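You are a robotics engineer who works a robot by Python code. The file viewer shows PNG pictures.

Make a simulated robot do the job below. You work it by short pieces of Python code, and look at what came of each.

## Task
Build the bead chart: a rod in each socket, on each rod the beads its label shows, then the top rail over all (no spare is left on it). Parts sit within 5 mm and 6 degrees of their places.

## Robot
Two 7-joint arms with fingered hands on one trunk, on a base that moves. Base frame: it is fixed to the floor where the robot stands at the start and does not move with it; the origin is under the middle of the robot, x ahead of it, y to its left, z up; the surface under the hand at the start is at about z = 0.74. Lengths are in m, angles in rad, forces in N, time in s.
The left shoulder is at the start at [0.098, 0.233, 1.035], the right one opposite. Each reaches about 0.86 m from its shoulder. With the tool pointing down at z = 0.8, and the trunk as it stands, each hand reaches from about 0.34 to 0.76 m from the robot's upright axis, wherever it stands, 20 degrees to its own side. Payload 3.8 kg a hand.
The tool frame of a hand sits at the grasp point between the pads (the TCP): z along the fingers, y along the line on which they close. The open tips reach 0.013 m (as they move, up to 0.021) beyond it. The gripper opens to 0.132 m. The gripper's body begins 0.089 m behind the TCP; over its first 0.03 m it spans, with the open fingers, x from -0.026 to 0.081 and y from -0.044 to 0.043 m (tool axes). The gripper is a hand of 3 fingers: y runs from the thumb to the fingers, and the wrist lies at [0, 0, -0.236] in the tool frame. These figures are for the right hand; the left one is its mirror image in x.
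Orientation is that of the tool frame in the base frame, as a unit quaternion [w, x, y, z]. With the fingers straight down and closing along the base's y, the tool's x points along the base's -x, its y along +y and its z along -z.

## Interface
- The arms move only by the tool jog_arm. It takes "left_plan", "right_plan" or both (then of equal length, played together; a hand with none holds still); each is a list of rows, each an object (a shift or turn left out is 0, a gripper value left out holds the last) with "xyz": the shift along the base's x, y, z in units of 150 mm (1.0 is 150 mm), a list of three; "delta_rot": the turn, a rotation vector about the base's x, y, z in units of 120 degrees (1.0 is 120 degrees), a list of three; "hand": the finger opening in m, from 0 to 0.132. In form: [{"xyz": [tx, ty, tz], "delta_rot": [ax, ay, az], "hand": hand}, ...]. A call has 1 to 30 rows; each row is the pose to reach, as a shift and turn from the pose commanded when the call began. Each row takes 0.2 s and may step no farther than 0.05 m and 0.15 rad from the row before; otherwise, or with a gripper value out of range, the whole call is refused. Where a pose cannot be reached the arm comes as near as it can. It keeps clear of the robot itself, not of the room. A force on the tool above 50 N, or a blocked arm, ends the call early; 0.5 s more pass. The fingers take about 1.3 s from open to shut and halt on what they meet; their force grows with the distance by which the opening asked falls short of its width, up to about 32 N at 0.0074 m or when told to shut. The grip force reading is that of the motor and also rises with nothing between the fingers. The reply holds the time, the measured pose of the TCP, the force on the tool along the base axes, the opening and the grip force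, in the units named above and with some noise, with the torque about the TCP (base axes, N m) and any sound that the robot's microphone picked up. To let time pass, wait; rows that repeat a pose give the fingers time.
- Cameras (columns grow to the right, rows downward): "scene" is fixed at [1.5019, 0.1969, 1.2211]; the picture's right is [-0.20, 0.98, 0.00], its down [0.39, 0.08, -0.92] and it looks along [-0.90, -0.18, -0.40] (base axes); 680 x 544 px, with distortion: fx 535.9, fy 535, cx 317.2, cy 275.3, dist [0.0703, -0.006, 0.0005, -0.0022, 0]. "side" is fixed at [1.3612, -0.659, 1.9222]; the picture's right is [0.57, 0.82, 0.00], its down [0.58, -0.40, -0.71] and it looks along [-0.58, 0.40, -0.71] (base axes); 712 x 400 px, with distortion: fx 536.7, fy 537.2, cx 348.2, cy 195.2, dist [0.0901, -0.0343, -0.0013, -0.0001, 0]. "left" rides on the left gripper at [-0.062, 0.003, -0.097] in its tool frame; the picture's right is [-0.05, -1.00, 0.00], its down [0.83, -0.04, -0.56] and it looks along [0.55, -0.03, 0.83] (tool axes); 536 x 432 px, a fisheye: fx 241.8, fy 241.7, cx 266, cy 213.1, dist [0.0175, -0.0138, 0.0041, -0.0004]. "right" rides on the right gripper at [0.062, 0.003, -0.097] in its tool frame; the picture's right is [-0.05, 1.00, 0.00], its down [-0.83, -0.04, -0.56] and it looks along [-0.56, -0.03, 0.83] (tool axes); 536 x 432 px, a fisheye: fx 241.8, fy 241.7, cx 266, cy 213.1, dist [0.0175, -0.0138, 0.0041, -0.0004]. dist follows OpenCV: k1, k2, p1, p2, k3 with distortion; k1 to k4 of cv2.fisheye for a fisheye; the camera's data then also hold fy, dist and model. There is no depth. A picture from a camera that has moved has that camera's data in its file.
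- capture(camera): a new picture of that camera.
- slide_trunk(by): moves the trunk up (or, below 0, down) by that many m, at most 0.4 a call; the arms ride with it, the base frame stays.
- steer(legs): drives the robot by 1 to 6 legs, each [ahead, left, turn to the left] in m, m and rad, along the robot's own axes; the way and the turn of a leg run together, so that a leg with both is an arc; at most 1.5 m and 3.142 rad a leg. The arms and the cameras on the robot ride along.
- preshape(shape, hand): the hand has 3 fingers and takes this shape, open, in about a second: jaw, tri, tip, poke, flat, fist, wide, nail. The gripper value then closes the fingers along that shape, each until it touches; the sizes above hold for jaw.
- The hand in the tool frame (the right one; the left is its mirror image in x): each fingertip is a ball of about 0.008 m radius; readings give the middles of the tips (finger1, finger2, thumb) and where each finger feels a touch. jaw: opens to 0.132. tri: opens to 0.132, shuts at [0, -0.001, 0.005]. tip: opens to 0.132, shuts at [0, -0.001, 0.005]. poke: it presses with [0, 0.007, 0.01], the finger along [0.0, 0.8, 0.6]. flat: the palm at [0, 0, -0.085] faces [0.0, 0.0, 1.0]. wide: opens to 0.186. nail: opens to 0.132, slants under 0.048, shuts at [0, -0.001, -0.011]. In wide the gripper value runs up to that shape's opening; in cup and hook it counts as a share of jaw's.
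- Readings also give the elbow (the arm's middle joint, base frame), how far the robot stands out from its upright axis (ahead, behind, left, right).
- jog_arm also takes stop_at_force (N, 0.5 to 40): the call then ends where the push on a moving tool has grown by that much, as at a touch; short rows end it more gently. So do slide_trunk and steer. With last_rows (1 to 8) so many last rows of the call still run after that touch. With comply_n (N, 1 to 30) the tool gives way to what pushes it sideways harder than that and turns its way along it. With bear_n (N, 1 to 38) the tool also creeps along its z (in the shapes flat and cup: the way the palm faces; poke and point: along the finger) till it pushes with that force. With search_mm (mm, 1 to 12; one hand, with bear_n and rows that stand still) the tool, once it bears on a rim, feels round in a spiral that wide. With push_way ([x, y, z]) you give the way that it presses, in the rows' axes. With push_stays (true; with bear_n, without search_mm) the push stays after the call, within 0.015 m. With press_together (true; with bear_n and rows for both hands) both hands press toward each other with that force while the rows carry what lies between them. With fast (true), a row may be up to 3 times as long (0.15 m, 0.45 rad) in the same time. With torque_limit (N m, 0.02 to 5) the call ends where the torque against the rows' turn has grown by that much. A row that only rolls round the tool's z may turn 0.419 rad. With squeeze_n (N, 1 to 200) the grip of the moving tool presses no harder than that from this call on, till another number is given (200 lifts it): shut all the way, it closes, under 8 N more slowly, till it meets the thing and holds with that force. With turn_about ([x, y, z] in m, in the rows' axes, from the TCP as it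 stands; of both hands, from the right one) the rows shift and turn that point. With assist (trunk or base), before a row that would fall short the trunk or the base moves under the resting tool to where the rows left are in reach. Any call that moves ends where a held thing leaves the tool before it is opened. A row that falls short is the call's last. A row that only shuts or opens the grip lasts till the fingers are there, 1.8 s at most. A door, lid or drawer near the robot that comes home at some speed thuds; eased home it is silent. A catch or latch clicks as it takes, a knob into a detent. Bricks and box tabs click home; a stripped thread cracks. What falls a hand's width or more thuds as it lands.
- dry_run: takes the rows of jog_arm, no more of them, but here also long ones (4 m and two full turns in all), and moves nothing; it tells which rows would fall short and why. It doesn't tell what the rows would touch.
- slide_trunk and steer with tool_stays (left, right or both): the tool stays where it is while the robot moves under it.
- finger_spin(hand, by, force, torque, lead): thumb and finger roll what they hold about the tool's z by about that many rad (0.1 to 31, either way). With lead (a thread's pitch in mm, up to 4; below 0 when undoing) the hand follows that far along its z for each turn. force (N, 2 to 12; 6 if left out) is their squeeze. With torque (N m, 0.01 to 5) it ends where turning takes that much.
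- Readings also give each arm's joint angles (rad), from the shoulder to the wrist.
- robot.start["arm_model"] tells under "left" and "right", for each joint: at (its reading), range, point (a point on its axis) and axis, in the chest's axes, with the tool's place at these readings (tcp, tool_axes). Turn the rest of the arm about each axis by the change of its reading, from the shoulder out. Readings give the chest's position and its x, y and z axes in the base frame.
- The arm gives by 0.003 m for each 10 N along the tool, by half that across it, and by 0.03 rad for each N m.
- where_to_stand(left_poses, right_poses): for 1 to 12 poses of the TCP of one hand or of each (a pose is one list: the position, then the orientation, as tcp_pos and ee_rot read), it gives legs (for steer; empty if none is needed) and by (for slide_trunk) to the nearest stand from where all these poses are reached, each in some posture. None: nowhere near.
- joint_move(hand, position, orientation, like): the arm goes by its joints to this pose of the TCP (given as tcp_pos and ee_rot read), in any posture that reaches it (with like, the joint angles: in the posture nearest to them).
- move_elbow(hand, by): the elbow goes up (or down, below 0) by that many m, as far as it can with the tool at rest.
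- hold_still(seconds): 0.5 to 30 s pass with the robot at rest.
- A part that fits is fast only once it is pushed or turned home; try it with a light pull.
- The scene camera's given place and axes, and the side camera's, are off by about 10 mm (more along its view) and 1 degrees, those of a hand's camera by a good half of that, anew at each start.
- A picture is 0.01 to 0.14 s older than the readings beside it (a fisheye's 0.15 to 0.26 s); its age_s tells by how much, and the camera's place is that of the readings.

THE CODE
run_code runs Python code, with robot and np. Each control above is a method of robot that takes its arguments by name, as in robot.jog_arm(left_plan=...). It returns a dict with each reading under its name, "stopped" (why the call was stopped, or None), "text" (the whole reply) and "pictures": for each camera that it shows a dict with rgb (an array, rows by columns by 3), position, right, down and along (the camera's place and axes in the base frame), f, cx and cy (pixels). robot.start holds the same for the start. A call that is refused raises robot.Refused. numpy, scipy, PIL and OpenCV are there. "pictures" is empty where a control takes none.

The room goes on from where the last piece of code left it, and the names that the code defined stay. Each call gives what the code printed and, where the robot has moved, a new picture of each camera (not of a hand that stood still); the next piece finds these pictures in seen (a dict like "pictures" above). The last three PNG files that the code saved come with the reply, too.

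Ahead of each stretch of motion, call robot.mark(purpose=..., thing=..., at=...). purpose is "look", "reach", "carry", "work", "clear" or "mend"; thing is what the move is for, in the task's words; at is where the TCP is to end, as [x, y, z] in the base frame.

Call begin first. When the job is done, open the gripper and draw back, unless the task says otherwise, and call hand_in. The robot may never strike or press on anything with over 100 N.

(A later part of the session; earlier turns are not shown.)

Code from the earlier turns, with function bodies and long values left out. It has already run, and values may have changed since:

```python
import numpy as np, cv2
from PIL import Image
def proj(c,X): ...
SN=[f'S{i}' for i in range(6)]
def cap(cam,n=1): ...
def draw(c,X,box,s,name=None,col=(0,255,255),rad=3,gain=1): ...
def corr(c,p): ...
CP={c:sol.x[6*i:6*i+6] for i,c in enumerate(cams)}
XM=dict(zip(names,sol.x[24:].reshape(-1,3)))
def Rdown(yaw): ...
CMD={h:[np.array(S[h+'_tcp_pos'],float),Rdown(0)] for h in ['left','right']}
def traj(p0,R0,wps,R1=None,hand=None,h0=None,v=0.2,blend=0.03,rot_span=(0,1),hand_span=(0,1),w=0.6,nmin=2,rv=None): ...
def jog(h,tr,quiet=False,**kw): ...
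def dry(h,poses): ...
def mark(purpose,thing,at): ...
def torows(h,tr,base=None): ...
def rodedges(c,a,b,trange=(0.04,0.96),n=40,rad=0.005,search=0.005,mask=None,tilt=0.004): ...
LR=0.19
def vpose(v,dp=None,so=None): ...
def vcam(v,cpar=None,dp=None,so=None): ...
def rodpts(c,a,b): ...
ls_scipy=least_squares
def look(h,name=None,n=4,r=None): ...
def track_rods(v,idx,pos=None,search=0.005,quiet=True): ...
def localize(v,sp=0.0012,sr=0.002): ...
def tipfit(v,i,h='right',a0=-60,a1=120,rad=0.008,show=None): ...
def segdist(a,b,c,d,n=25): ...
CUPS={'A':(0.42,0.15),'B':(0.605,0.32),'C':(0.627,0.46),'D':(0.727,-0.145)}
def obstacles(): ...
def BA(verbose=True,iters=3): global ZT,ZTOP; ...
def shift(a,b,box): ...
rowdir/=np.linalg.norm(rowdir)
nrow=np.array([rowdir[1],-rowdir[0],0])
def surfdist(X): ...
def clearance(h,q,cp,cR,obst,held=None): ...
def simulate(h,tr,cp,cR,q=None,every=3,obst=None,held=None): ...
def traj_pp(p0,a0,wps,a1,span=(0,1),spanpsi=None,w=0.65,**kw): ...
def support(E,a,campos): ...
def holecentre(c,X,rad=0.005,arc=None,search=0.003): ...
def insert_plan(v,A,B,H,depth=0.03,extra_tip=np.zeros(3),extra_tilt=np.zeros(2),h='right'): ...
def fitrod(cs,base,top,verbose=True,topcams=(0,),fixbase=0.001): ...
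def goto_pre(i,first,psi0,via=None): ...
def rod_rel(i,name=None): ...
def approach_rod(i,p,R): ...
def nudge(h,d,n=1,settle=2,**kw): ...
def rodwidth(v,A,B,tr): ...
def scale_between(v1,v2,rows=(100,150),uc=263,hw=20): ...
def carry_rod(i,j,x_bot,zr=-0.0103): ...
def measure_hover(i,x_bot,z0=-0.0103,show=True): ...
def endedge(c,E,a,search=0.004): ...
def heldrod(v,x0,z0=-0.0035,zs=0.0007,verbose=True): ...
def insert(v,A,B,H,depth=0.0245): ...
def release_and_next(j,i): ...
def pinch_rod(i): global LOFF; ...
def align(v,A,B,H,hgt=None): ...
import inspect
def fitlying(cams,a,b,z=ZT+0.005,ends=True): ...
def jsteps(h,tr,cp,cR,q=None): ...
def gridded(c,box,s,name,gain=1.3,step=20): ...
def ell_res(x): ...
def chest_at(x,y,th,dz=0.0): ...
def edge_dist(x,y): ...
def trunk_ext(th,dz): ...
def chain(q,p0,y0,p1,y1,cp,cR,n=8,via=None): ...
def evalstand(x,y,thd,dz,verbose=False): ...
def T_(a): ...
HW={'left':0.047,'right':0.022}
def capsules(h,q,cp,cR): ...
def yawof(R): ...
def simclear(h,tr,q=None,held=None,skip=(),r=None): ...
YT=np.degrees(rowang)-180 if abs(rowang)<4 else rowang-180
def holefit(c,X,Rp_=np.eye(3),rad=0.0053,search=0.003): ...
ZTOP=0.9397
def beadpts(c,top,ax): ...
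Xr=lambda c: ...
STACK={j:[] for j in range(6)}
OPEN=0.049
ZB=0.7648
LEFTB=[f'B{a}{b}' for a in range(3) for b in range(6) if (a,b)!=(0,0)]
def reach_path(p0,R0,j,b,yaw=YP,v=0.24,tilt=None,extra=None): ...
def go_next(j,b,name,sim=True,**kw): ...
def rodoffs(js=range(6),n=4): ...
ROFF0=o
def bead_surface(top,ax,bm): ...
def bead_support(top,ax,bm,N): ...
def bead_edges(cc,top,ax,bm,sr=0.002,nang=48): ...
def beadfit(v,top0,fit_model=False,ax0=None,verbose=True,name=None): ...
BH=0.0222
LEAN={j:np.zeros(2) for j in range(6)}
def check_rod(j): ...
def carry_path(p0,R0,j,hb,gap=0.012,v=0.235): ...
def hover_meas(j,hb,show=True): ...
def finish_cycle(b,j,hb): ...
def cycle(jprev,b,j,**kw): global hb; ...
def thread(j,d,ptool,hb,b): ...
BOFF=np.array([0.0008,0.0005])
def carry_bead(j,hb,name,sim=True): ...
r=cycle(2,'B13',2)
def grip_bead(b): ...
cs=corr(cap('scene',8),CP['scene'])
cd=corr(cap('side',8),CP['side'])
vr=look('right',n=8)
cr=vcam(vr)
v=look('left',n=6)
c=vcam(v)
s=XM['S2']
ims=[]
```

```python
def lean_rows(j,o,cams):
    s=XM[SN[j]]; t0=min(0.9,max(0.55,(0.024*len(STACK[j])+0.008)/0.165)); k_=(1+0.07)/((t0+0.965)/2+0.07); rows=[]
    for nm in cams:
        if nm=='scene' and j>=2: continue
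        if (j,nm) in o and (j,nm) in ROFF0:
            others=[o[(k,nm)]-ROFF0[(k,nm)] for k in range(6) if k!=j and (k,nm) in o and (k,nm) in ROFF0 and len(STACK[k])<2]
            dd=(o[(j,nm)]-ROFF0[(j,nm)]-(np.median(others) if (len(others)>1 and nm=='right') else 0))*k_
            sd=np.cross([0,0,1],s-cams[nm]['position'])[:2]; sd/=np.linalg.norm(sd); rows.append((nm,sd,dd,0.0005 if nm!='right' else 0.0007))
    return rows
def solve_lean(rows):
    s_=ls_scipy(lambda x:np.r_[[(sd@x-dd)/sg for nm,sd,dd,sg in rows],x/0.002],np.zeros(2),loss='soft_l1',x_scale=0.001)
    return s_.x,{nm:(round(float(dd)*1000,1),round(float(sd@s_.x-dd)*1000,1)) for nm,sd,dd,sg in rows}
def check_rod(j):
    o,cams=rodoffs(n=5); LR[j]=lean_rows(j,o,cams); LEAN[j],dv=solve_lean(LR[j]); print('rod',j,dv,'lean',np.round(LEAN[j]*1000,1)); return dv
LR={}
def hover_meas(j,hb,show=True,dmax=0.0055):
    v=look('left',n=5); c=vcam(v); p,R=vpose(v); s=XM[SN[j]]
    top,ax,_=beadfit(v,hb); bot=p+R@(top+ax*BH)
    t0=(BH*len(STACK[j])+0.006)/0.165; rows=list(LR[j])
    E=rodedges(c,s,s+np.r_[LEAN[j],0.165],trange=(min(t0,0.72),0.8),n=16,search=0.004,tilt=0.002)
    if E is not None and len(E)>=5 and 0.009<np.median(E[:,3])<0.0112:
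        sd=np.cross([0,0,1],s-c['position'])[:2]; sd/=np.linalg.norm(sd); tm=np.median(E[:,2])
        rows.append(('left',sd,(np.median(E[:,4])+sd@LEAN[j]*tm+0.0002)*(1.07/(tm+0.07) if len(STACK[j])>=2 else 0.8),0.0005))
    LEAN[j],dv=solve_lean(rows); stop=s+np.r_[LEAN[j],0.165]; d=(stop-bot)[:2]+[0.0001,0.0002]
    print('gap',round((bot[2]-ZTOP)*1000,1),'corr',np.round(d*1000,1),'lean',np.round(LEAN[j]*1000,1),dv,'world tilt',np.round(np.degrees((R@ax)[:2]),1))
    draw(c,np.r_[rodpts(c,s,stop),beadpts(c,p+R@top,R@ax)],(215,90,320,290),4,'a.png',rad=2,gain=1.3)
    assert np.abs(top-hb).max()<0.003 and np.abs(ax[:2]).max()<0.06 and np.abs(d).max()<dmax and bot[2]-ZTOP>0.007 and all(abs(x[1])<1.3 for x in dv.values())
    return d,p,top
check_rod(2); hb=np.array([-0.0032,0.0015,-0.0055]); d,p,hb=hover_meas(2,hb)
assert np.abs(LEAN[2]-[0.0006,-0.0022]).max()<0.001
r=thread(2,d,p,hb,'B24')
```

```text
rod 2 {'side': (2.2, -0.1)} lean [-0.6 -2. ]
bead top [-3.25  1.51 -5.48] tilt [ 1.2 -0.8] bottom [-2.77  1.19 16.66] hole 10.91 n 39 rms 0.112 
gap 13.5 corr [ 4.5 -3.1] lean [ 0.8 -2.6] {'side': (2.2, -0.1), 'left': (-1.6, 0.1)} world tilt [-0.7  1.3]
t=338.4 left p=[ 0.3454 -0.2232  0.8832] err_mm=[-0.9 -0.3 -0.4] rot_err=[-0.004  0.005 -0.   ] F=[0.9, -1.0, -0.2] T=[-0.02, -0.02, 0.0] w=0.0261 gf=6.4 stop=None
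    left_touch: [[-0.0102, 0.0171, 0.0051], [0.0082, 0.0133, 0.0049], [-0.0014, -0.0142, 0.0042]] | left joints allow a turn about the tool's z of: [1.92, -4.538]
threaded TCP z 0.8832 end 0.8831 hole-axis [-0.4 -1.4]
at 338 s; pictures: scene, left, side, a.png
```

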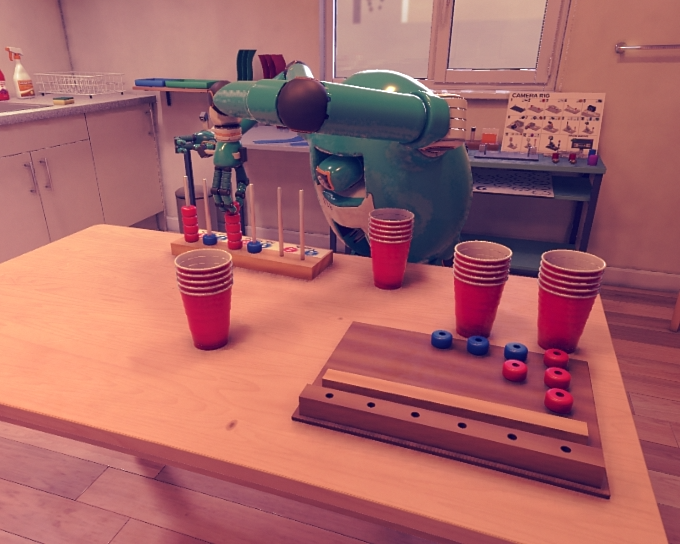

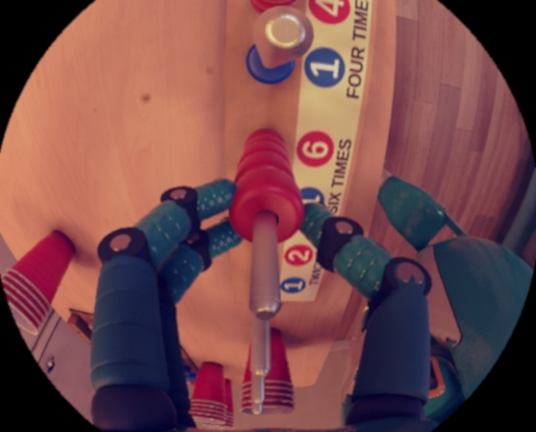

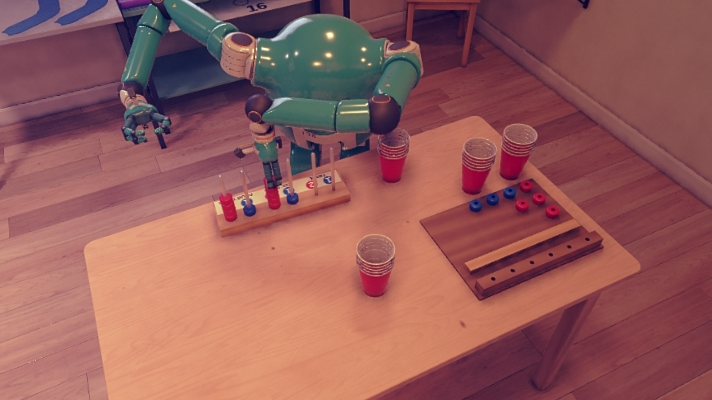

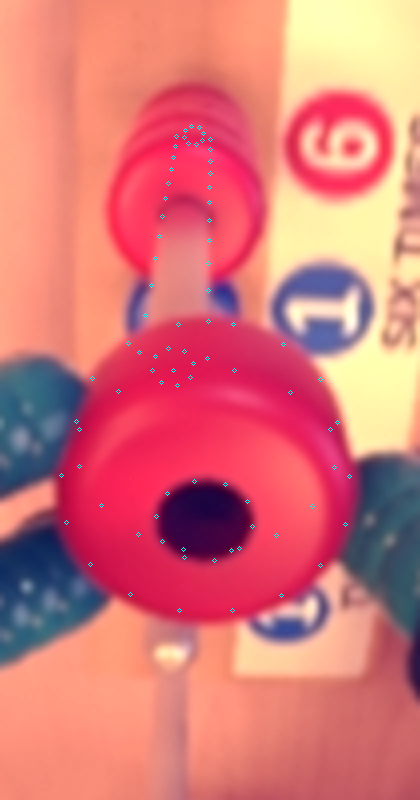

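```python
src=inspect.getsource(grip_bead).replace("te[0]+0.0001","te[0]-0.0006"); exec(src)
go_next(2,'B14','red bead'); hb=grip_bead('B14'); check_rod(2)
assert np.abs(LEAN[2]).max()<0.0045
carry_bead(2,hb,'red bead'); d,p,hb=hover_meas(2,hb)
cs=corr(cap('scene',6),CP['scene']); cd=corr(cap('side',6),CP['side']); cr=vcam(look('right',n=6)); s=XM['S2']; ims=[]
for cam,s_ in ((cs,12),(cd,14),(cr,10)):
    u=proj(cam,np.r_[s[:2],0.925])[0].astype(int); hh=320//s_; ww=280//s_
    ims.append(draw(cam,np.r_[rodpts(cam,s,s+np.r_[LEAN[2],0.165]),rodpts(cam,XM['S3'],XM['S3']+[0,0,0.165])],(u[0]-ww,u[1]-hh,u[0]+ww,u[1]+hh),s_,rad=2,gain=1.2,col=(0,0,255))[:610])
Image.fromarray(np.hstack(ims)).save('b.png')
```

```text
sim 24 rows err 0.0 margin (0.31, 6, 3) step 0.14 [('table', (0.01, 'f1b', 22)), ('set2', (0.019, 'f1b', 0)), ('cupB', (0.046, 'tha', 17)), ('set3', (0.051, 'thb', 3)), ('cupC', (0.064, 'brk', 19))] elbow [0.53 0.48 1.16]
t=344.8 left p=[0.7562 0.367  0.7641] err_mm=[ 0.3 -0.5 -0.7] rot_err=[-0.005 -0.002 -0.   ] F=[-0.2, 0.4, -0.4] T=[0.01, 0.0, 0.03] w=0.0477 gf=0.2 stop=None
    left joints allow a turn about the tool's z of: [1.047, -4.887]
bead in tool [ 0.2  1.5 -6. ] 10.82 36 0.03 by map [ 0.4  1.3 -6. ]
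shift [ 0. -0.  0.] w 0.0278 gf 8.3 [[-0.0095, 0.0157, 0.0055], [0.0087, 0.0164, 0.0046], [0.0005, -0.0159, 0.0042]]
bead top [ 0.34  2.16 -7.74] tilt [ 1.  -0.8] bottom [ 0.71  1.86 14.41] hole 10.82 n 39 rms 0.096 
rod 2 {'right': (-3.0, 0.2)} lean [ 1.  -2.6]
sim 22 rows err 0.0 margin (0.33, 6, 16) step 0.13 [('set2', (0.002, 'held', 19)), ('table', (0.019, 'held', 0)), ('set3', (0.051, 'thb', 16)), ('cupB', (0.052, 'tha', 1)), ('cupC', (0.064, 'brk', 0))] elbow [ 0.54 -0.    1.17]
t=350.8 left p=[ 0.3448 -0.2268  0.9664] err_mm=[-0.5  0.9  0.2] rot_err=[-0.001  0.002  0.001] F=[-0.3, 0.2, -0.2] T=[-0.01, 0.0, 0.02] w=0.0263 gf=8.3 stop=None
    left_mean force: [-0.14, -0.32, -0.55] | left_touch: [[-0.0091, 0.0166, 0.0049], [0.0095, 0.0162, 0.005], [-0.0006, -0.016, 0.0039]] | right_mean force: [-0.18, 0.08, -0.44] | left joints allow a turn about the tool's z of: [1.92, -4.363]
bead top [ 0.47  2.44 -7.26] tilt [-0.7 -0.6] bottom [ 0.2   2.21 14.9 ] hole 10.93 n 38 rms 0.099 
gap 11.6 corr [-1.9 -0.9] lean [-1.1 -3.6] {'right': (-3.0, 0.3), 'left': (0.5, -0.1)} world tilt [-0.7 -0.6]
at 351 s; pictures: scene, right, left, side, a.png, b.png
```

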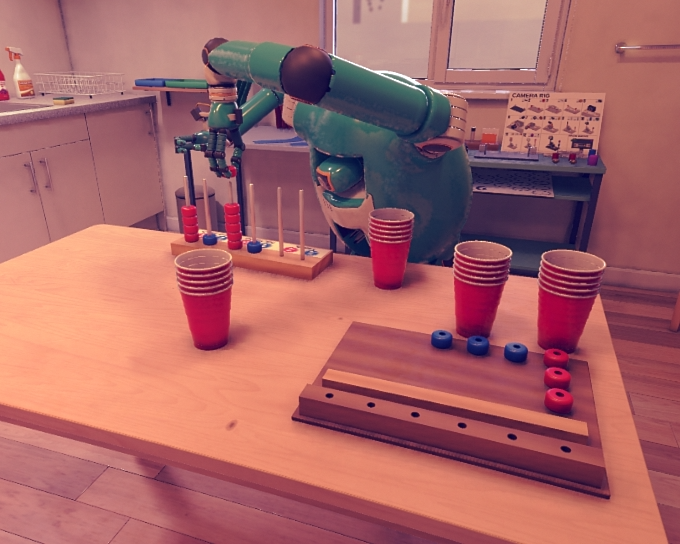

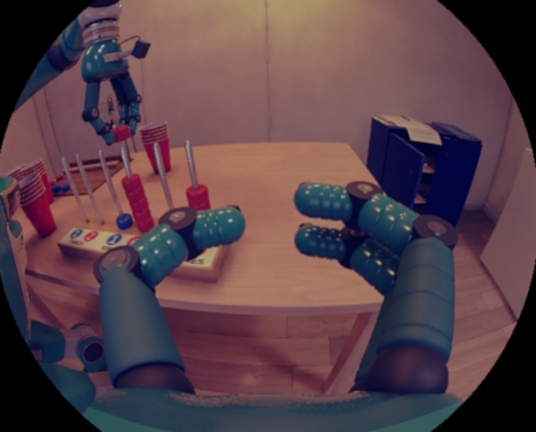

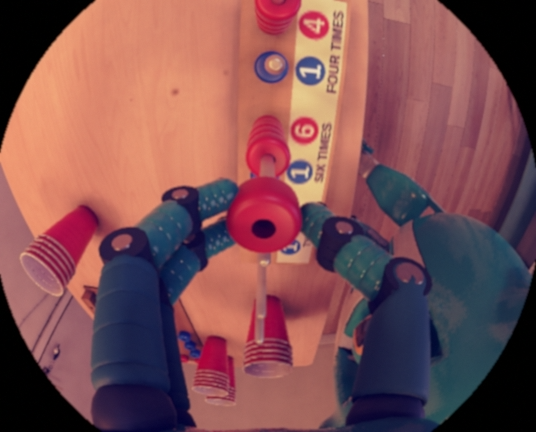

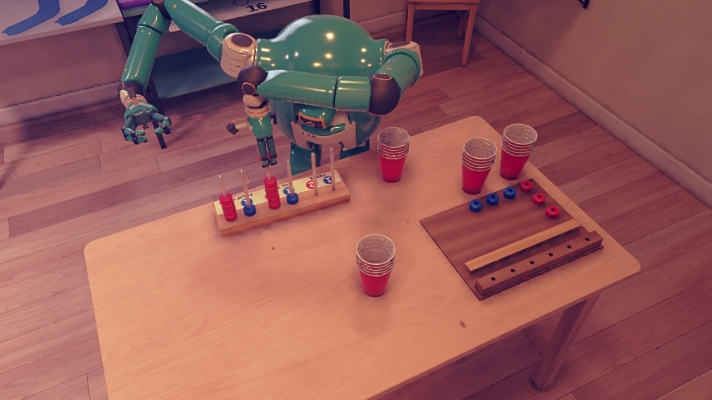

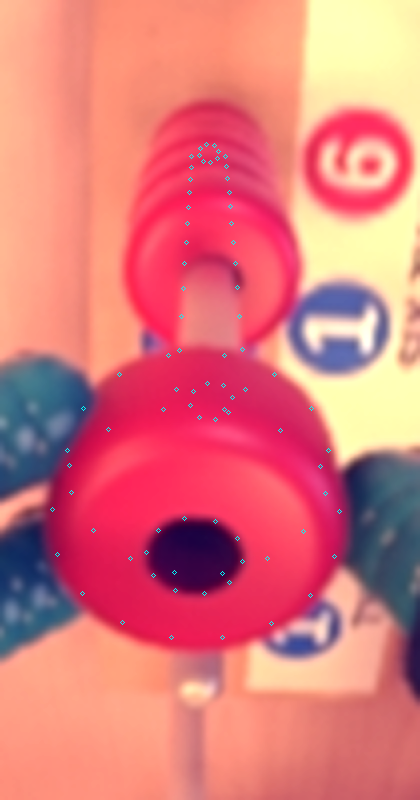

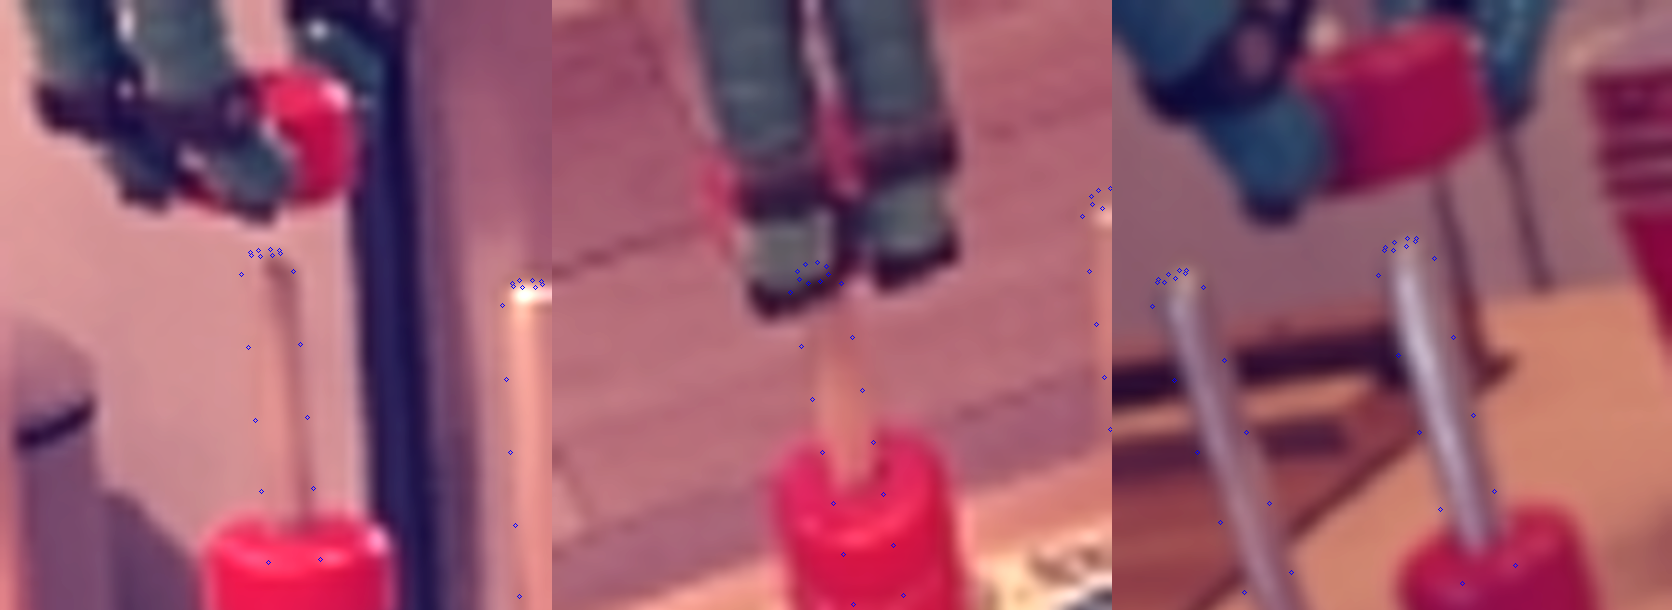

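```python
new=np.array([-0.0006,-0.0028]); d=d+new-LEAN[2]; LEAN[2]=new
r=thread(2,d,p,hb,'B14')
```

```text
t=353.8 left p=[ 0.3453 -0.2256  0.9045] err_mm=[ 0.6 -0.5  0.5] rot_err=[-0.001  0.002  0.001] F=[0.3, -0.3, -0.3] T=[0.02, 0.01, -0.02] w=0.0263 gf=7.5 stop=None
    left_touch: [[-0.0095, 0.0178, 0.005], [0.0084, 0.0162, 0.0051], [-0.0011, -0.0163, 0.0041]] | left joints allow a turn about the tool's z of: [1.92, -4.363]
threaded TCP z 0.9045 end 0.9035 hole-axis [ 1.3 -0.5]
at 354 s; pictures: scene, left, side
```

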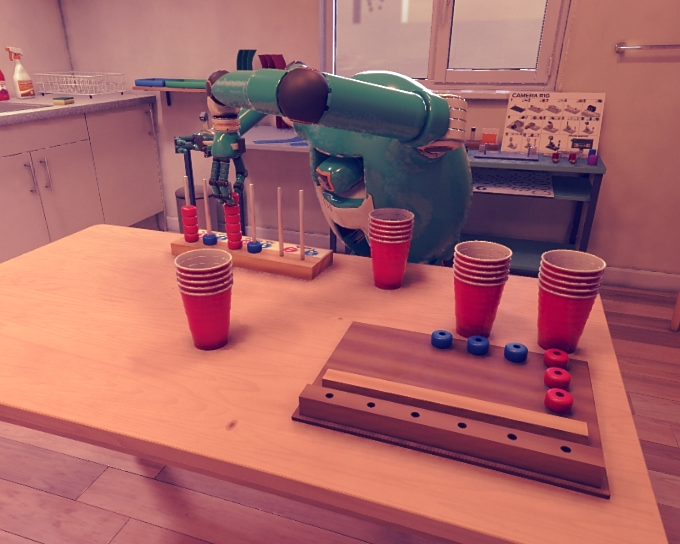

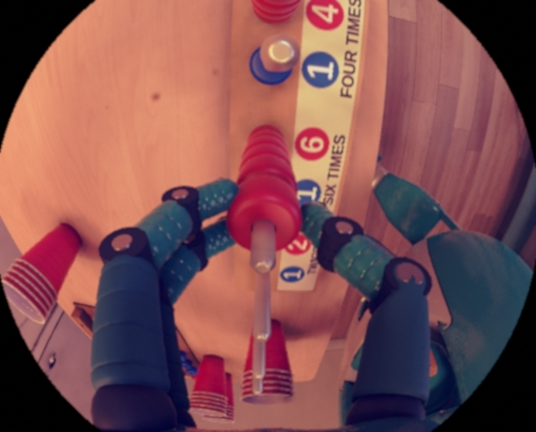

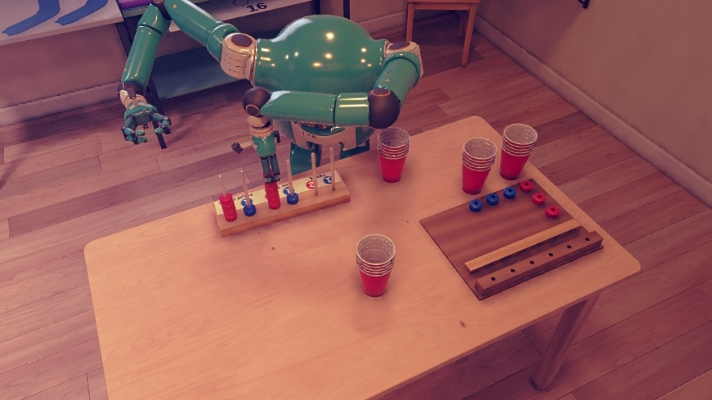

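```python
Rt=Rdown(np.radians(YT))
dry('left',[(np.r_[XM['S2'][:2],0.985],Rt),(np.r_[XM['S4'][:2],0.985],Rt),(np.r_[XM['S4'][:2],0.863],Rt),(np.r_[XM['S4'][:2],0.985],Rt),(np.r_[XM['S5'][:2],0.985],Rt),(np.r_[XM['S5'][:2],0.863],Rt)])
HW['left']=0.03
q,_,_=simclear('left',[(np.r_[XM[SN[j]][:2],z],Rt,None) for j,z in ((2,0.95),(2,0.985),(3,0.985),(4,0.985),(5,0.985),(5,0.95),(5,0.9),(5,0.865))],skip=('set2','set5')); print(q)
```

```text
every row is in reach
left fingertips at the last pose, as now bent (base frame): [[0.41, -0.066, 0.858], [0.415, -0.042, 0.858], [0.371, -0.043, 0.859]]
sim 8 rows err 0.0001 margin (0.14, 4, 7) step 0.27 [('set4', (0.015, 'cam', 7)), ('set3', (0.032, 'thb', 2)), ('set1', (0.051, 'f1b', 0)), ('cupA', (0.12, 'upper', 7))] elbow [0.64 0.12 1.12]
[ 2.1109  0.8164 -1.3191  2.3686 -1.4329  1.4824 -0.7338]
at 354 s; pictures: scene, side
```

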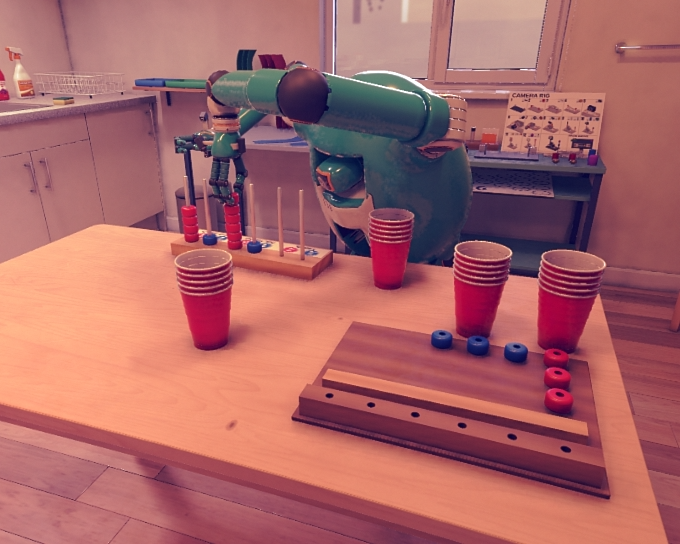

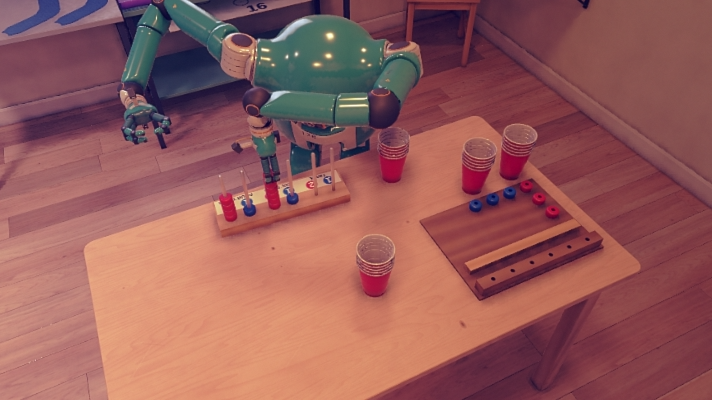

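```python
r=cycle(2,'B25',4); print(r['left_elbow'],r['left_joint angles'],r['chest position'])
```

```text
----- B25 -> S4
sim 25 rows err 0.0 margin (0.33, 6, 4) step 0.14 [('table', (0.01, 'f1b', 23)), ('set2', (0.02, 'f1b', 0)), ('set3', (0.059, 'thb', 3)), ('set4', (0.082, 'thb', 4)), ('cupD', (0.089, 'f1b', 7))] elbow [0.56 0.46 1.14]
t=360.3 left p=[0.8236 0.4172 0.7635] err_mm=[ 0.3  0.4 -1.3] rot_err=[-0.003  0.004 -0.   ] F=[0.5, 0.9, 0.9] T=[-0.01, 0.05, 0.01] w=0.0478 gf=0.1 stop=None
    left joints allow a turn about the tool's z of: [0.698, -5.236]
bead in tool [-1.   1.2 -6.2] 10.81 36 0.02 by map [-0.2  1.3 -6.2]
shift [ 0.6 -0.8  0. ] w 0.0295 gf 5.8 [[-0.0094, 0.0158, 0.0054], [0.0087, 0.0157, 0.0058], [0.0004, -0.0159, 0.0037]]
bead top [ 1.04  1.81 -6.71] tilt [ 1.2 -1.2] bottom [ 1.51  1.37 15.44] hole 10.9 n 34 rms 0.06 
rod 4 {'side': (0.1, 0.0), 'right': (-0.6, 0.1)} lean [ 0.4 -0.3]
sim 21 rows err 0.0 margin (0.27, 6, 14) step 0.14 [('set4', (0.003, 'held', 18)), ('table', (0.019, 'held', 0)), ('set5', (0.054, 'thb', 15)), ('cupB', (0.104, 'tha', 3)), ('cupA', (0.113, 'upper', 0))] elbow [0.61 0.08 1.16]
t=366.1 left p=[ 0.3778 -0.1019  0.9663] err_mm=[ 1.3  0.7 -0.9] rot_err=[-0.005  0.004 -0.003] F=[0.1, 0.0, 0.0] T=[0.0, -0.02, -0.01] w=0.0285 gf=7.8 stop=None
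    left_mean force: [-0.08, -0.06, 0.06] | left_touch: [[-0.0095, 0.0164, 0.005], [0.0086, 0.016, 0.0054], [-0.0006, -0.0156, 0.004]] | right_mean force: [0.42, -0.08, -0.27] | left joints allow a turn about the tool's z of: [2.269, -4.189]
bead top [ 0.71  1.97 -6.73] tilt [-0.1  0.2] bottom [ 0.67  2.03 15.42] hole 10.9 n 39 rms 0.115 
gap 12.2 corr [-1.5  0.6] lean [ 0.3 -0.3] {'side': (0.1, 0.0), 'right': (-0.6, 0.1), 'left': (-0.3, -0.0)} world tilt [-0.  -0.4]
t=370.6 left p=[ 0.3768 -0.1042  0.8644] err_mm=[ 0.8 -2.2 -0.8] rot_err=[-0.006  0.005 -0.003] F=[-0.2, 1.5, 0.3] T=[0.0, -0.03, -0.03] w=0.0287 gf=7.9 stop=None
    left_touch: [[-0.0088, 0.0173, 0.0052], [0.0092, 0.0166, 0.0052], [-0.0003, -0.0156, 0.0033]] | left joints allow a turn about the tool's z of: [2.094, -3.84]
threaded TCP z 0.8644 end 0.8647 hole-axis [ 0.8 -2.3]
[0.6199, 0.0728, 1.103] [2.077, 0.654, -1.288, 2.175, -1.473, 1.539, -0.775] [0.1658, 0.0764, 1.0659]
at 371 s; pictures: scene, left, side, a.png
```

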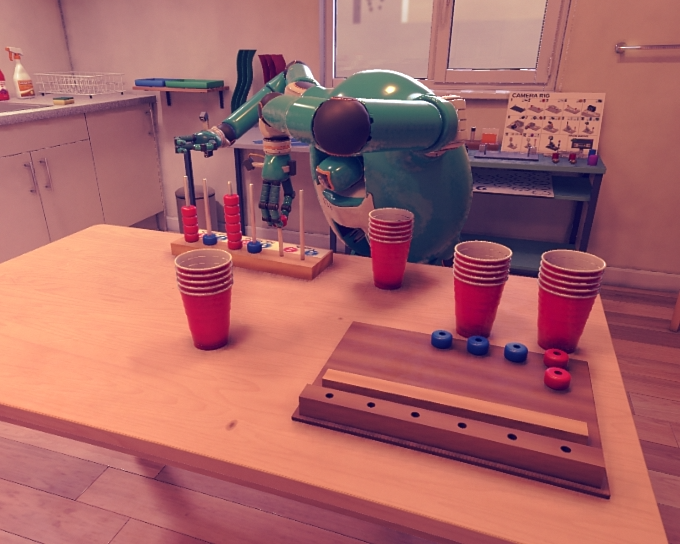

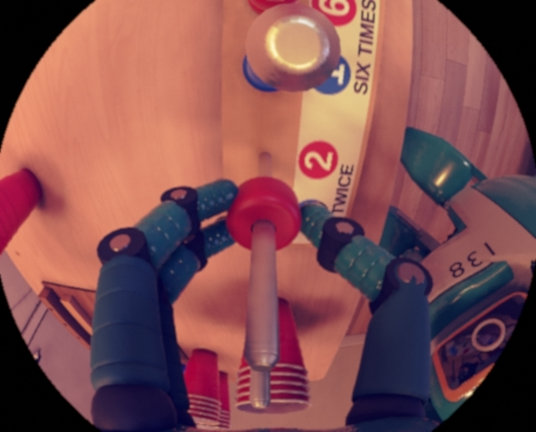

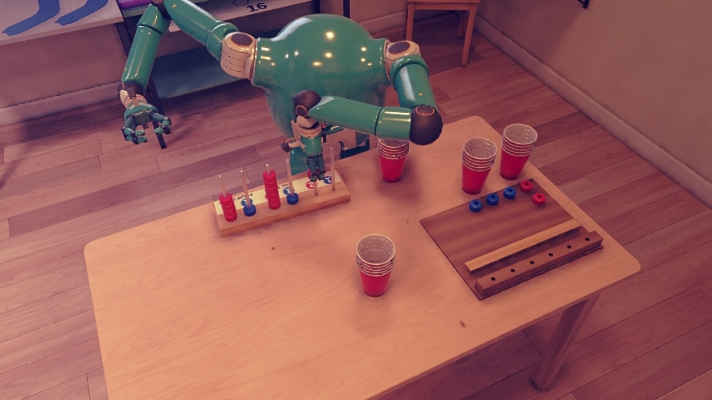

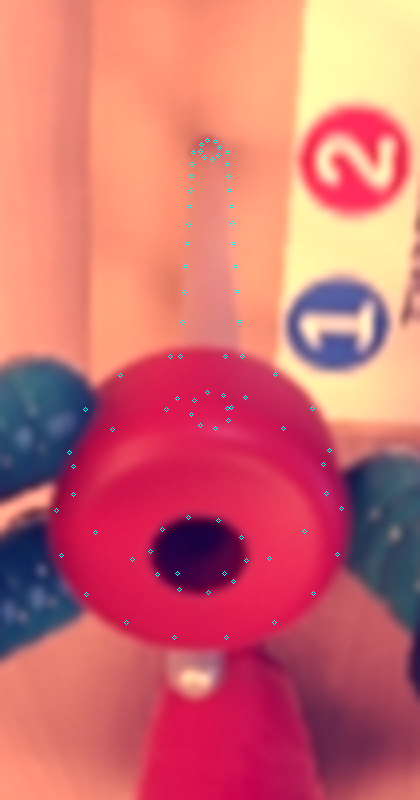

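```python
r=cycle(4,'B15',4)
```

```text
----- B15 -> S4
sim 23 rows err 0.0 margin (0.27, 6, 5) step 0.16 [('table', (0.01, 'f1b', 21)), ('set4', (0.018, 'f2b', 0)), ('cupB', (0.049, 'tha', 15)), ('cupC', (0.058, 'tha', 17)), ('set5', (0.064, 'brk', 0))] elbow [0.53 0.48 1.17]
t=376.8 left p=[0.7672 0.4259 0.7636] err_mm=[ 1.  -0.7 -1.2] rot_err=[ 0.002  0.004 -0.005] F=[-0.7, -0.2, 0.4] T=[-0.01, 0.0, 0.0] w=0.0479 gf=0.0 stop=None
    left joints allow a turn about the tool's z of: [0.698, -5.236]
bead in tool [-1.6  0.9 -6.4] 10.35 36 0.04 by map [ 1.3  0.6 -6.4]
shift [-0.  0.  0.] w 0.0289 gf 8.0 [[-0.0088, 0.0168, 0.0052], [0.009, 0.0169, 0.005], [-0.0002, -0.0164, 0.0047]]
bead top [ 0.78  2.17 -6.33] tilt [ 1.3 -1.1] bottom [ 1.27  1.75 15.82] hole 10.84 n 41 rms 0.1 
rod 4 {'side': (3.3, -0.1), 'right': (-2.3, 0.1)} lean [-0.5 -3.4]
sim 21 rows err 0.0 margin (0.25, 6, 14) step 0.14 [('set4', (0.004, 'held', 18)), ('table', (0.019, 'held', 0)), ('cupB', (0.049, 'tha', 3)), ('set5', (0.054, 'thb', 15)), ('cupC', (0.058, 'wrist', 0))] elbow [0.61 0.07 1.16]
t=382.7 left p=[ 0.3745 -0.1087  0.9683] err_mm=[-0.8 -3.4  0.7] rot_err=[-0.002  0.003 -0.003] F=[0.0, 0.2, 1.3] T=[-0.02, 0.01, 0.02] w=0.0289 gf=7.7 stop=None
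    left_mean force: [-0.4, 0.01, -0.78] | left_touch: [[-0.0096, 0.0169, 0.0042], [0.0088, 0.0162, 0.0052], [-0.0011, -0.017, 0.0042]] | right_mean force: [-0.21, -0.14, -0.12] | left joints allow a turn about the tool's z of: [2.269, -4.189]
bead top [ 0.65  2.38 -5.94] tilt [-0.1 -0.2] bottom [ 0.6   2.3  16.21] hole 10.97 n 38 rms 0.117 
gap 11.8 corr [0.9 2.3] lean [-0.4 -3.4] {'side': (3.3, -0.2), 'right': (-2.3, -0.1), 'left': (-0.5, 0.1)} world tilt [-0.4 -0.2]
t=387.3 left p=[ 0.3781 -0.1002  0.8674] err_mm=[1.7 1.  2.2] rot_err=[-0.001  0.004 -0.003] F=[0.5, -0.5, -0.2] T=[-0.03, 0.0, -0.02] w=0.0289 gf=7.9 stop=None
    left_touch: [[-0.0096, 0.0175, 0.0054], [0.0087, 0.0164, 0.005], [-0.0015, -0.0162, 0.004]] | left joints allow a turn about the tool's z of: [2.094, -3.84]
threaded TCP z 0.8674 end 0.8647 hole-axis [2.5 1.5]
at 387 s; pictures: scene, left, side, a.png
```

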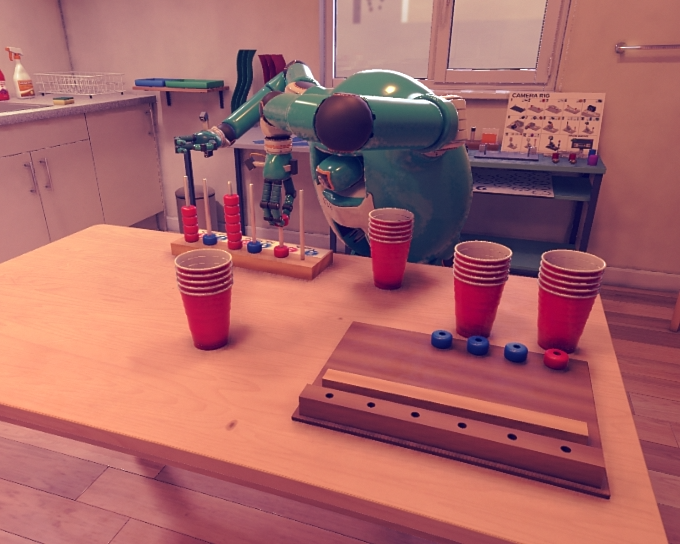

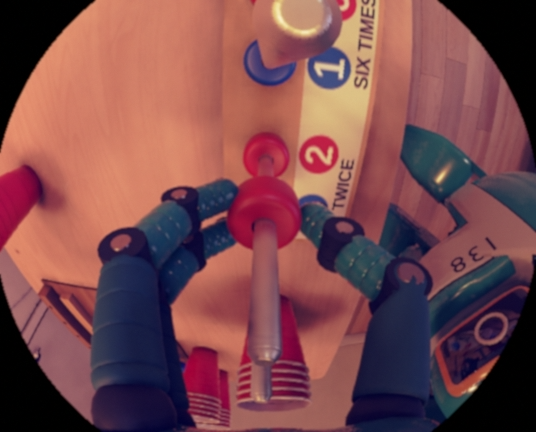

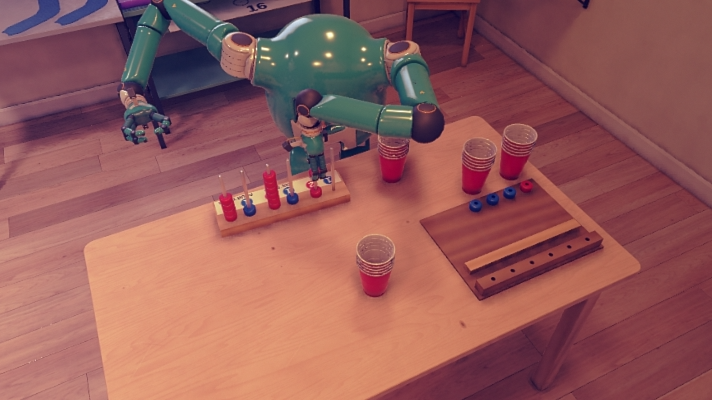

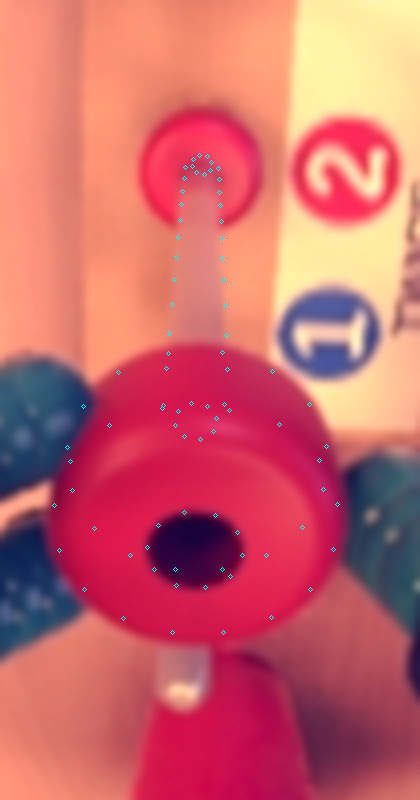

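```python
def centre_on_axis(j,hb,gain=1.1):
    v=look('left',n=4); p,R=vpose(v); e_=(p+R@hb-XM[SN[j]])[:2]; print('off',np.round(e_*1000,1))
    if np.linalg.norm(e_)>0.0009:
        r=nudge('left',np.r_[-gain*e_,-0.001],settle=1)
        v=look('left',n=4); p,R=vpose(v); e_=(p+R@hb-XM[SN[j]])[:2]; print('now',np.round(e_*1000,1))
    return v
v=centre_on_axis(4,hb)
c=vcam(v); s=XM['S4']
E=rodedges(c,s,s+[0,0,0.165],trange=(0.64,0.95),n=12,search=0.004,tilt=0.006); print(np.round(E[:,4]*1000,1))
draw(c,Xr(c),(200,0,350,420),3,'a.png',rad=2,gain=1.2,col=(0,0,255));
```

```text
off [2.  1.7]
t=387.8 left p=[ 0.3756 -0.1021  0.864 ] err_mm=[ 1.4  1.  -0.2] rot_err=[-0.001  0.004 -0.003] F=[-0.6, 0.2, 0.4] T=[0.02, 0.02, 0.02] w=0.0289 gf=8.1 stop=None
    left_touch: [[-0.0092, 0.0166, 0.0048], [0.0089, 0.0158, 0.0048], [-0.0012, -0.0164, 0.0036]] | left joints allow a turn about the tool's z of: [2.094, -3.84]
now [-0.8 -0.9]
[0.7 0.6 0.7 0.7 0.7 0.8 0.6 0.9 0.9 0.7 0.5]
at 388 s; pictures: scene, side, a.png
```

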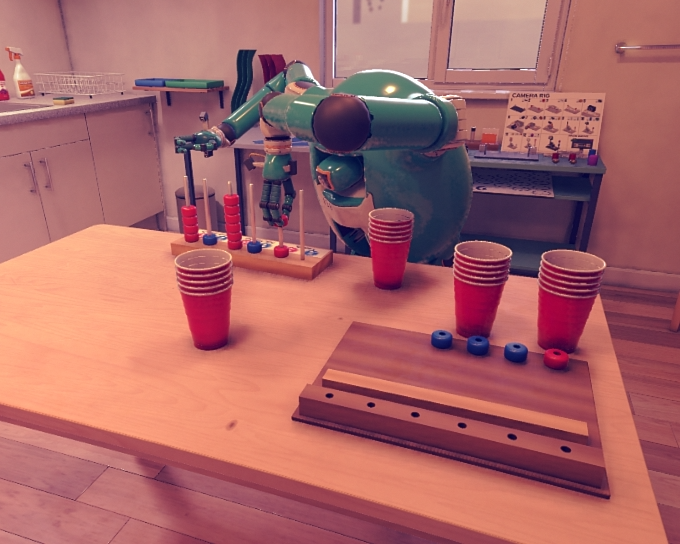

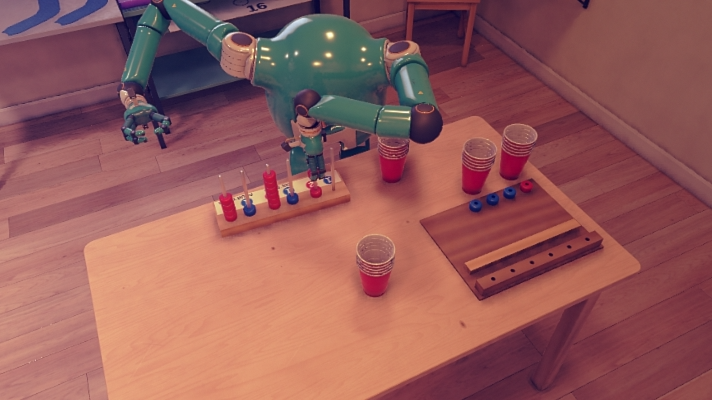

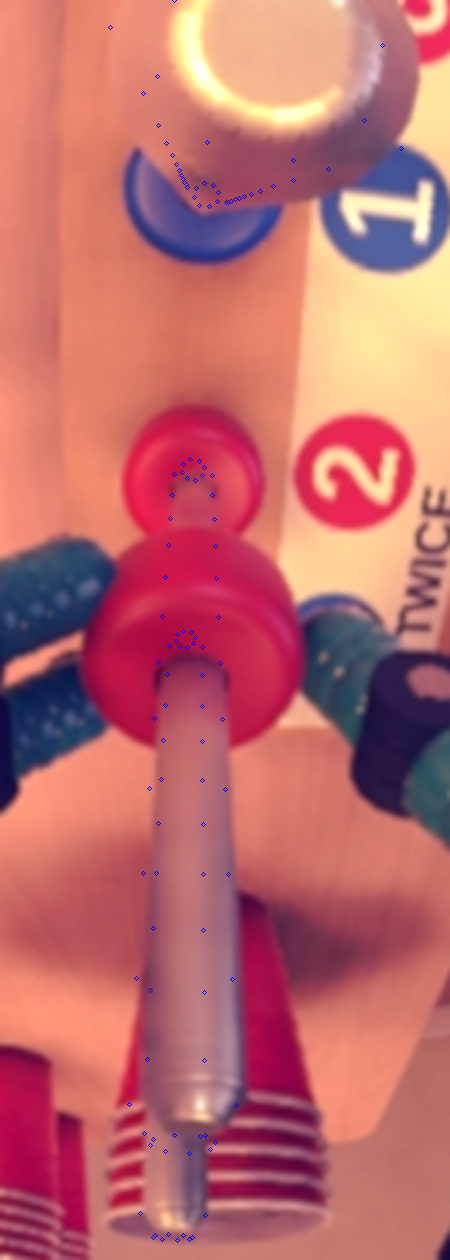

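```python
def hand_caps(p,R,w0):
    w=w0/2+0.008; k=0.045+0.3*w0/2; T=lambda a:p+R@np.array([-a[0],a[1],a[2]])
    c=[('wrist',T([0,0,-0.236]),T([0,0,-0.13]),0.036),('body',T([0,-0.018,-0.112]),T([0,0.018,-0.112]),0.028),('cam',T([0.04,0,-0.115]),T([0.066,0,-0.115]),0.02),('brk',T([-0.034,0,-0.103]),T([-0.034,0,-0.133]),0.014)]
    for nm,xx,sg in (('f1',0.012,1),('f2',-0.012,1),('th',0,-1)):
        c+=[(nm+'a',T([xx,sg*0.028,-0.085]),T([xx,sg*k,-0.038]),0.013),(nm+'b',T([xx,sg*k,-0.038]),T([xx,sg*w,0.005]),0.0085)]
    return c
def cupdist(X):
    out=9
    for k,xy in CUPS.items():
        rr=np.linalg.norm(X[:,:2]-xy,axis=1); z=np.clip(X[:,2],0.74,0.90); rc=np.interp(z,[0.74,0.858,0.86,0.9],[0.03,0.045,0.0475,0.0475])
        out=min(out,np.hypot(np.maximum(rr-rc,0),X[:,2]-z).min())
    return out
for b in ('B02','B04'):
    for yw in range(-115,16,10):
        Rg=Rdown(np.radians(yw)); best=(9,''); bb=9
        for dz in (0,0.015,0.03):
            g=np.r_[XM[b][:2]+BOFF,ZB+dz]-Rg@[0,0.0012,0]
            for n,a_,b_,r_ in hand_caps(g,Rg,0.047):
                X=a_+(b_-a_)*np.linspace(0,1,12)[:,None]; d_=cupdist(X)-r_
                if d_<best[0]: best=(d_,n)
                if dz==0 and n.endswith('b'):
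                    for o in LEFTB:
                        if o!=b: bb=min(bb,np.hypot(np.maximum(np.linalg.norm(X[:,:2]-XM[o][:2],axis=1)-0.0175,0),np.maximum(X[:,2]-0.769,0)).min()-r_)
        print(b,yw,'cups',round(best[0]*1000,1),best[1],'beads',round(bb*1000,1))
```

```text
B02 -115 cups -9.3 tha beads 33.3
B02 -105 cups -3.4 tha beads 33.8
B02 -95 cups 4.4 tha beads 28.3
B02 -85 cups 7.1 body beads 22.6
B02 -75 cups 8.3 brk beads 17.0
B02 -65 cups 4.2 brk beads 11.5
B02 -55 cups 1.4 brk beads 5.7
B02 -45 cups -0.1 brk beads 0.5
B02 -35 cups 0.1 brk beads -2.8
B02 -25 cups 1.8 brk beads -3.6
B02 -15 cups 4.9 brk beads -1.6
B02 -5 cups 8.8 f2a beads -0.7
B02 5 cups 3.8 f2a beads -3.3
B02 15 cups -3.5 f2a beads -3.3
B04 -115 cups -1.6 cam beads 23.7
B04 -105 cups 9.3 cam beads 29.4
B04 -95 cups 19.2 body beads 28.2
B04 -85 cups 13.5 tha beads 22.5
B04 -75 cups 7.7 tha beads 16.9
B04 -65 cups 4.2 tha beads 11.4
B04 -55 cups 3.7 tha beads 5.6
B04 -45 cups 6.2 tha beads 0.4
B04 -35 cups 11.3 tha beads -3.0
B04 -25 cups 16.7 brk beads -3.9
B04 -15 cups 20.6 brk beads -2.6
B04 -5 cups 17.0 f2a beads -2.3
B04 5 cups 9.8 f2a beads -3.6
B04 15 cups 4.4 f2a beads -3.6
at 388 s; pictures: none, as the robot has not moved
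```

```python
p0,R0=CMD['left']; gB=np.r_[XM['B04'][:2]+BOFF,ZB]; Rg=Rdown(np.radians(-95)); g=gB-Rg@[0,0.0012,0]
top=np.r_[p0[:2],0.985]
wps=[top,top+0.08*nrow+0.025*rowdir,np.array([0.61,0.0,0.95]),np.array([0.745,0.22,0.88]),g+[0.04,-0.02,0.07],g+[0.004,0,0.042]]
tr=traj(p0,R0,wps,Rg,v=0.235,blend=[0.016,0.04,0.08,0.06,0.03],rot_span=(0.17,0.8))
tr=tr[:-1]+[(g+[dx,0,z],Rg,None) for dx,z in ((0.002,0.038),(0.0005,0.026),(0,0.013),(0,0.004),(0,0),(0,0))]
trI=[(p,R,OPEN) for p,R,_ in tr]; HW['left']=OPEN
q,_,_=simclear('left',trI[1:]); print(q)
def cupclear(tr,w): 
    out=[]
    for p,R,_ in tr: out.append(min(cupdist(a_+(b_-a_)*np.linspace(0,1,12)[:,None])-r_ for n,a_,b_,r_ in hand_caps(p,R,w)))
    return np.round(np.array(out)*1000)
print(cupclear(trI,OPEN))
def carry_out(p0,R0,j,hb):
    Rt=Rdown(np.radians(YT)); s=XM[SN[j]]+np.r_[LEAN[j],0]; tgt=np.r_[s[:2],ZTOP+0.012+BH]-Rt@hb
    wps=[p0+[0.003,0,0.035],p0+[0.045,-0.02,0.07],np.array([0.745,0.22,0.88]),np.array([0.60,0.01,0.945]),tgt+0.07*nrow+0.02*rowdir+[0,0,0.012],tgt]
    tr=traj(p0,R0,wps,Rt,v=0.22,blend=[0.02,0.03,0.06,0.08,0.05],rot_span=(0.3,0.85)); return tr+[tr[-1]]*2,tgt
trO,tgt=carry_out(g,Rg,5,np.array([0.0005,0.002,-0.006])); HW['left']=0.03
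simclear('left',trO,q=q); print(cupclear(trO,0.03))
print(robot.dry_run(left_plan=torows('left',trI))['text'])
```

```text
sim 24 rows err 0.0001 margin (0.27, 2, 18) step 0.14 [('table', (0.01, 'f1b', 22)), ('set4', (0.016, 'f2b', 0)), ('cupB', (0.02, 'body', 19)), ('cupC', (0.022, 'tha', 18)), ('set5', (0.062, 'brk', 0))] elbow [0.5  0.49 1.19]
[ 1.3756  2.232  -1.6224  2.0049 -1.2972  0.8366 -2.586 ]
[180. 194. 201. 208. 199. 174. 144. 122. 114. 124. 148. 155. 120.  91.  63.  38.  23.  25.  23.  21.  20.  19.  19.  19.  19.]
sim 20 rows err 0.0 margin (0.24, 4, 19) step 0.15 [('set5', (0.014, 'thb', 16)), ('cupB', (0.021, 'cam', 0)), ('cupC', (0.023, 'wrist', 0)), ('table', (0.023, 'f1b', 0)), ('cupA', (0.116, 'upper', 0))] elbow [0.63 0.12 1.16]
[ 20.  26.  32.  29.  41.  62.  87. 112. 143. 143. 138. 132. 140. 141. 146. 151. 150. 150. 150. 150.]
every row is in reach
left fingertips at the last pose, as now bent (base frame): [[0.72, 0.365, 0.76], [0.722, 0.389, 0.76], [0.676, 0.381, 0.761]]
at 388 s; pictures: scene, side
```

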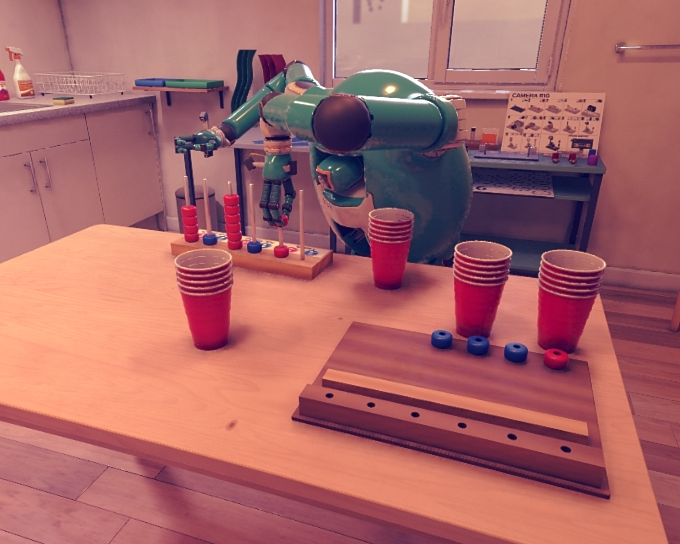

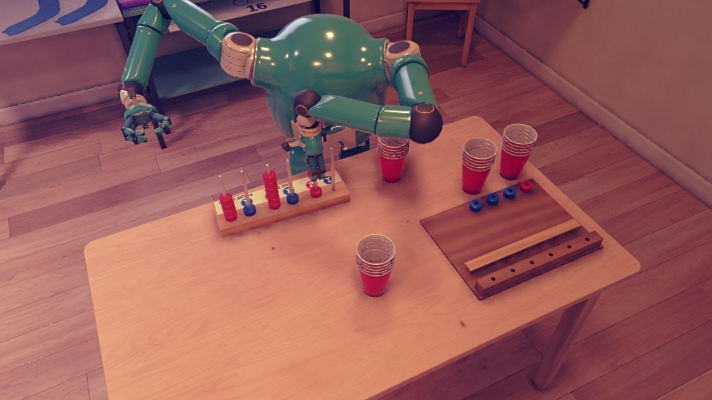

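```python
cups_before=cap('scene',4)
p0,R0=CMD['left']; HW['left']=OPEN
mark('clear','bead',top); jog('left',[(p0,R0,OPEN)],quiet=True)
mark('reach','blue bead',g); r=jog('left',trI); assert not r['stopped']
hb=grip_bead('B04'); check_rod(5)
cd=corr(cap('side',4),CP['side']); draw(cd,None,(440,100,560,230),7,'a.png',gain=1.2);
```

```text
t=394.4 left p=[0.6994 0.3784 0.7646] err_mm=[ 0.7 -0.3 -0.2] rot_err=[-0.004 -0.001  0.004] F=[-0.2, -0.6, 1.1] T=[-0.04, -0.02, 0.0] w=0.0484 gf=0.0 stop=None
    left joints allow a turn about the tool's z of: [0.349, -6.283]
bead in tool [-1.6  0.8 -5.6] 11.18 36 0.03 by map [ 0.1  0.2 -5.6]
shift [-0.4 -1.1  0. ] w 0.0296 gf 7.8 [[-0.0079, 0.0179, 0.0054], [0.0102, 0.0169, 0.0049], [0.0025, -0.0147, 0.004]]
bead top [ 0.36  2.29 -6.38] tilt [ 0.1 -0.6] bottom [ 0.41  2.07 15.78] hole 11.12 n 34 rms 0.074 
rod 5 {'side': (-0.2, 0.0), 'right': (0.6, -0.1)} lean [-0.3  0.4]
at 396 s; pictures: scene, left, side, a.png
```

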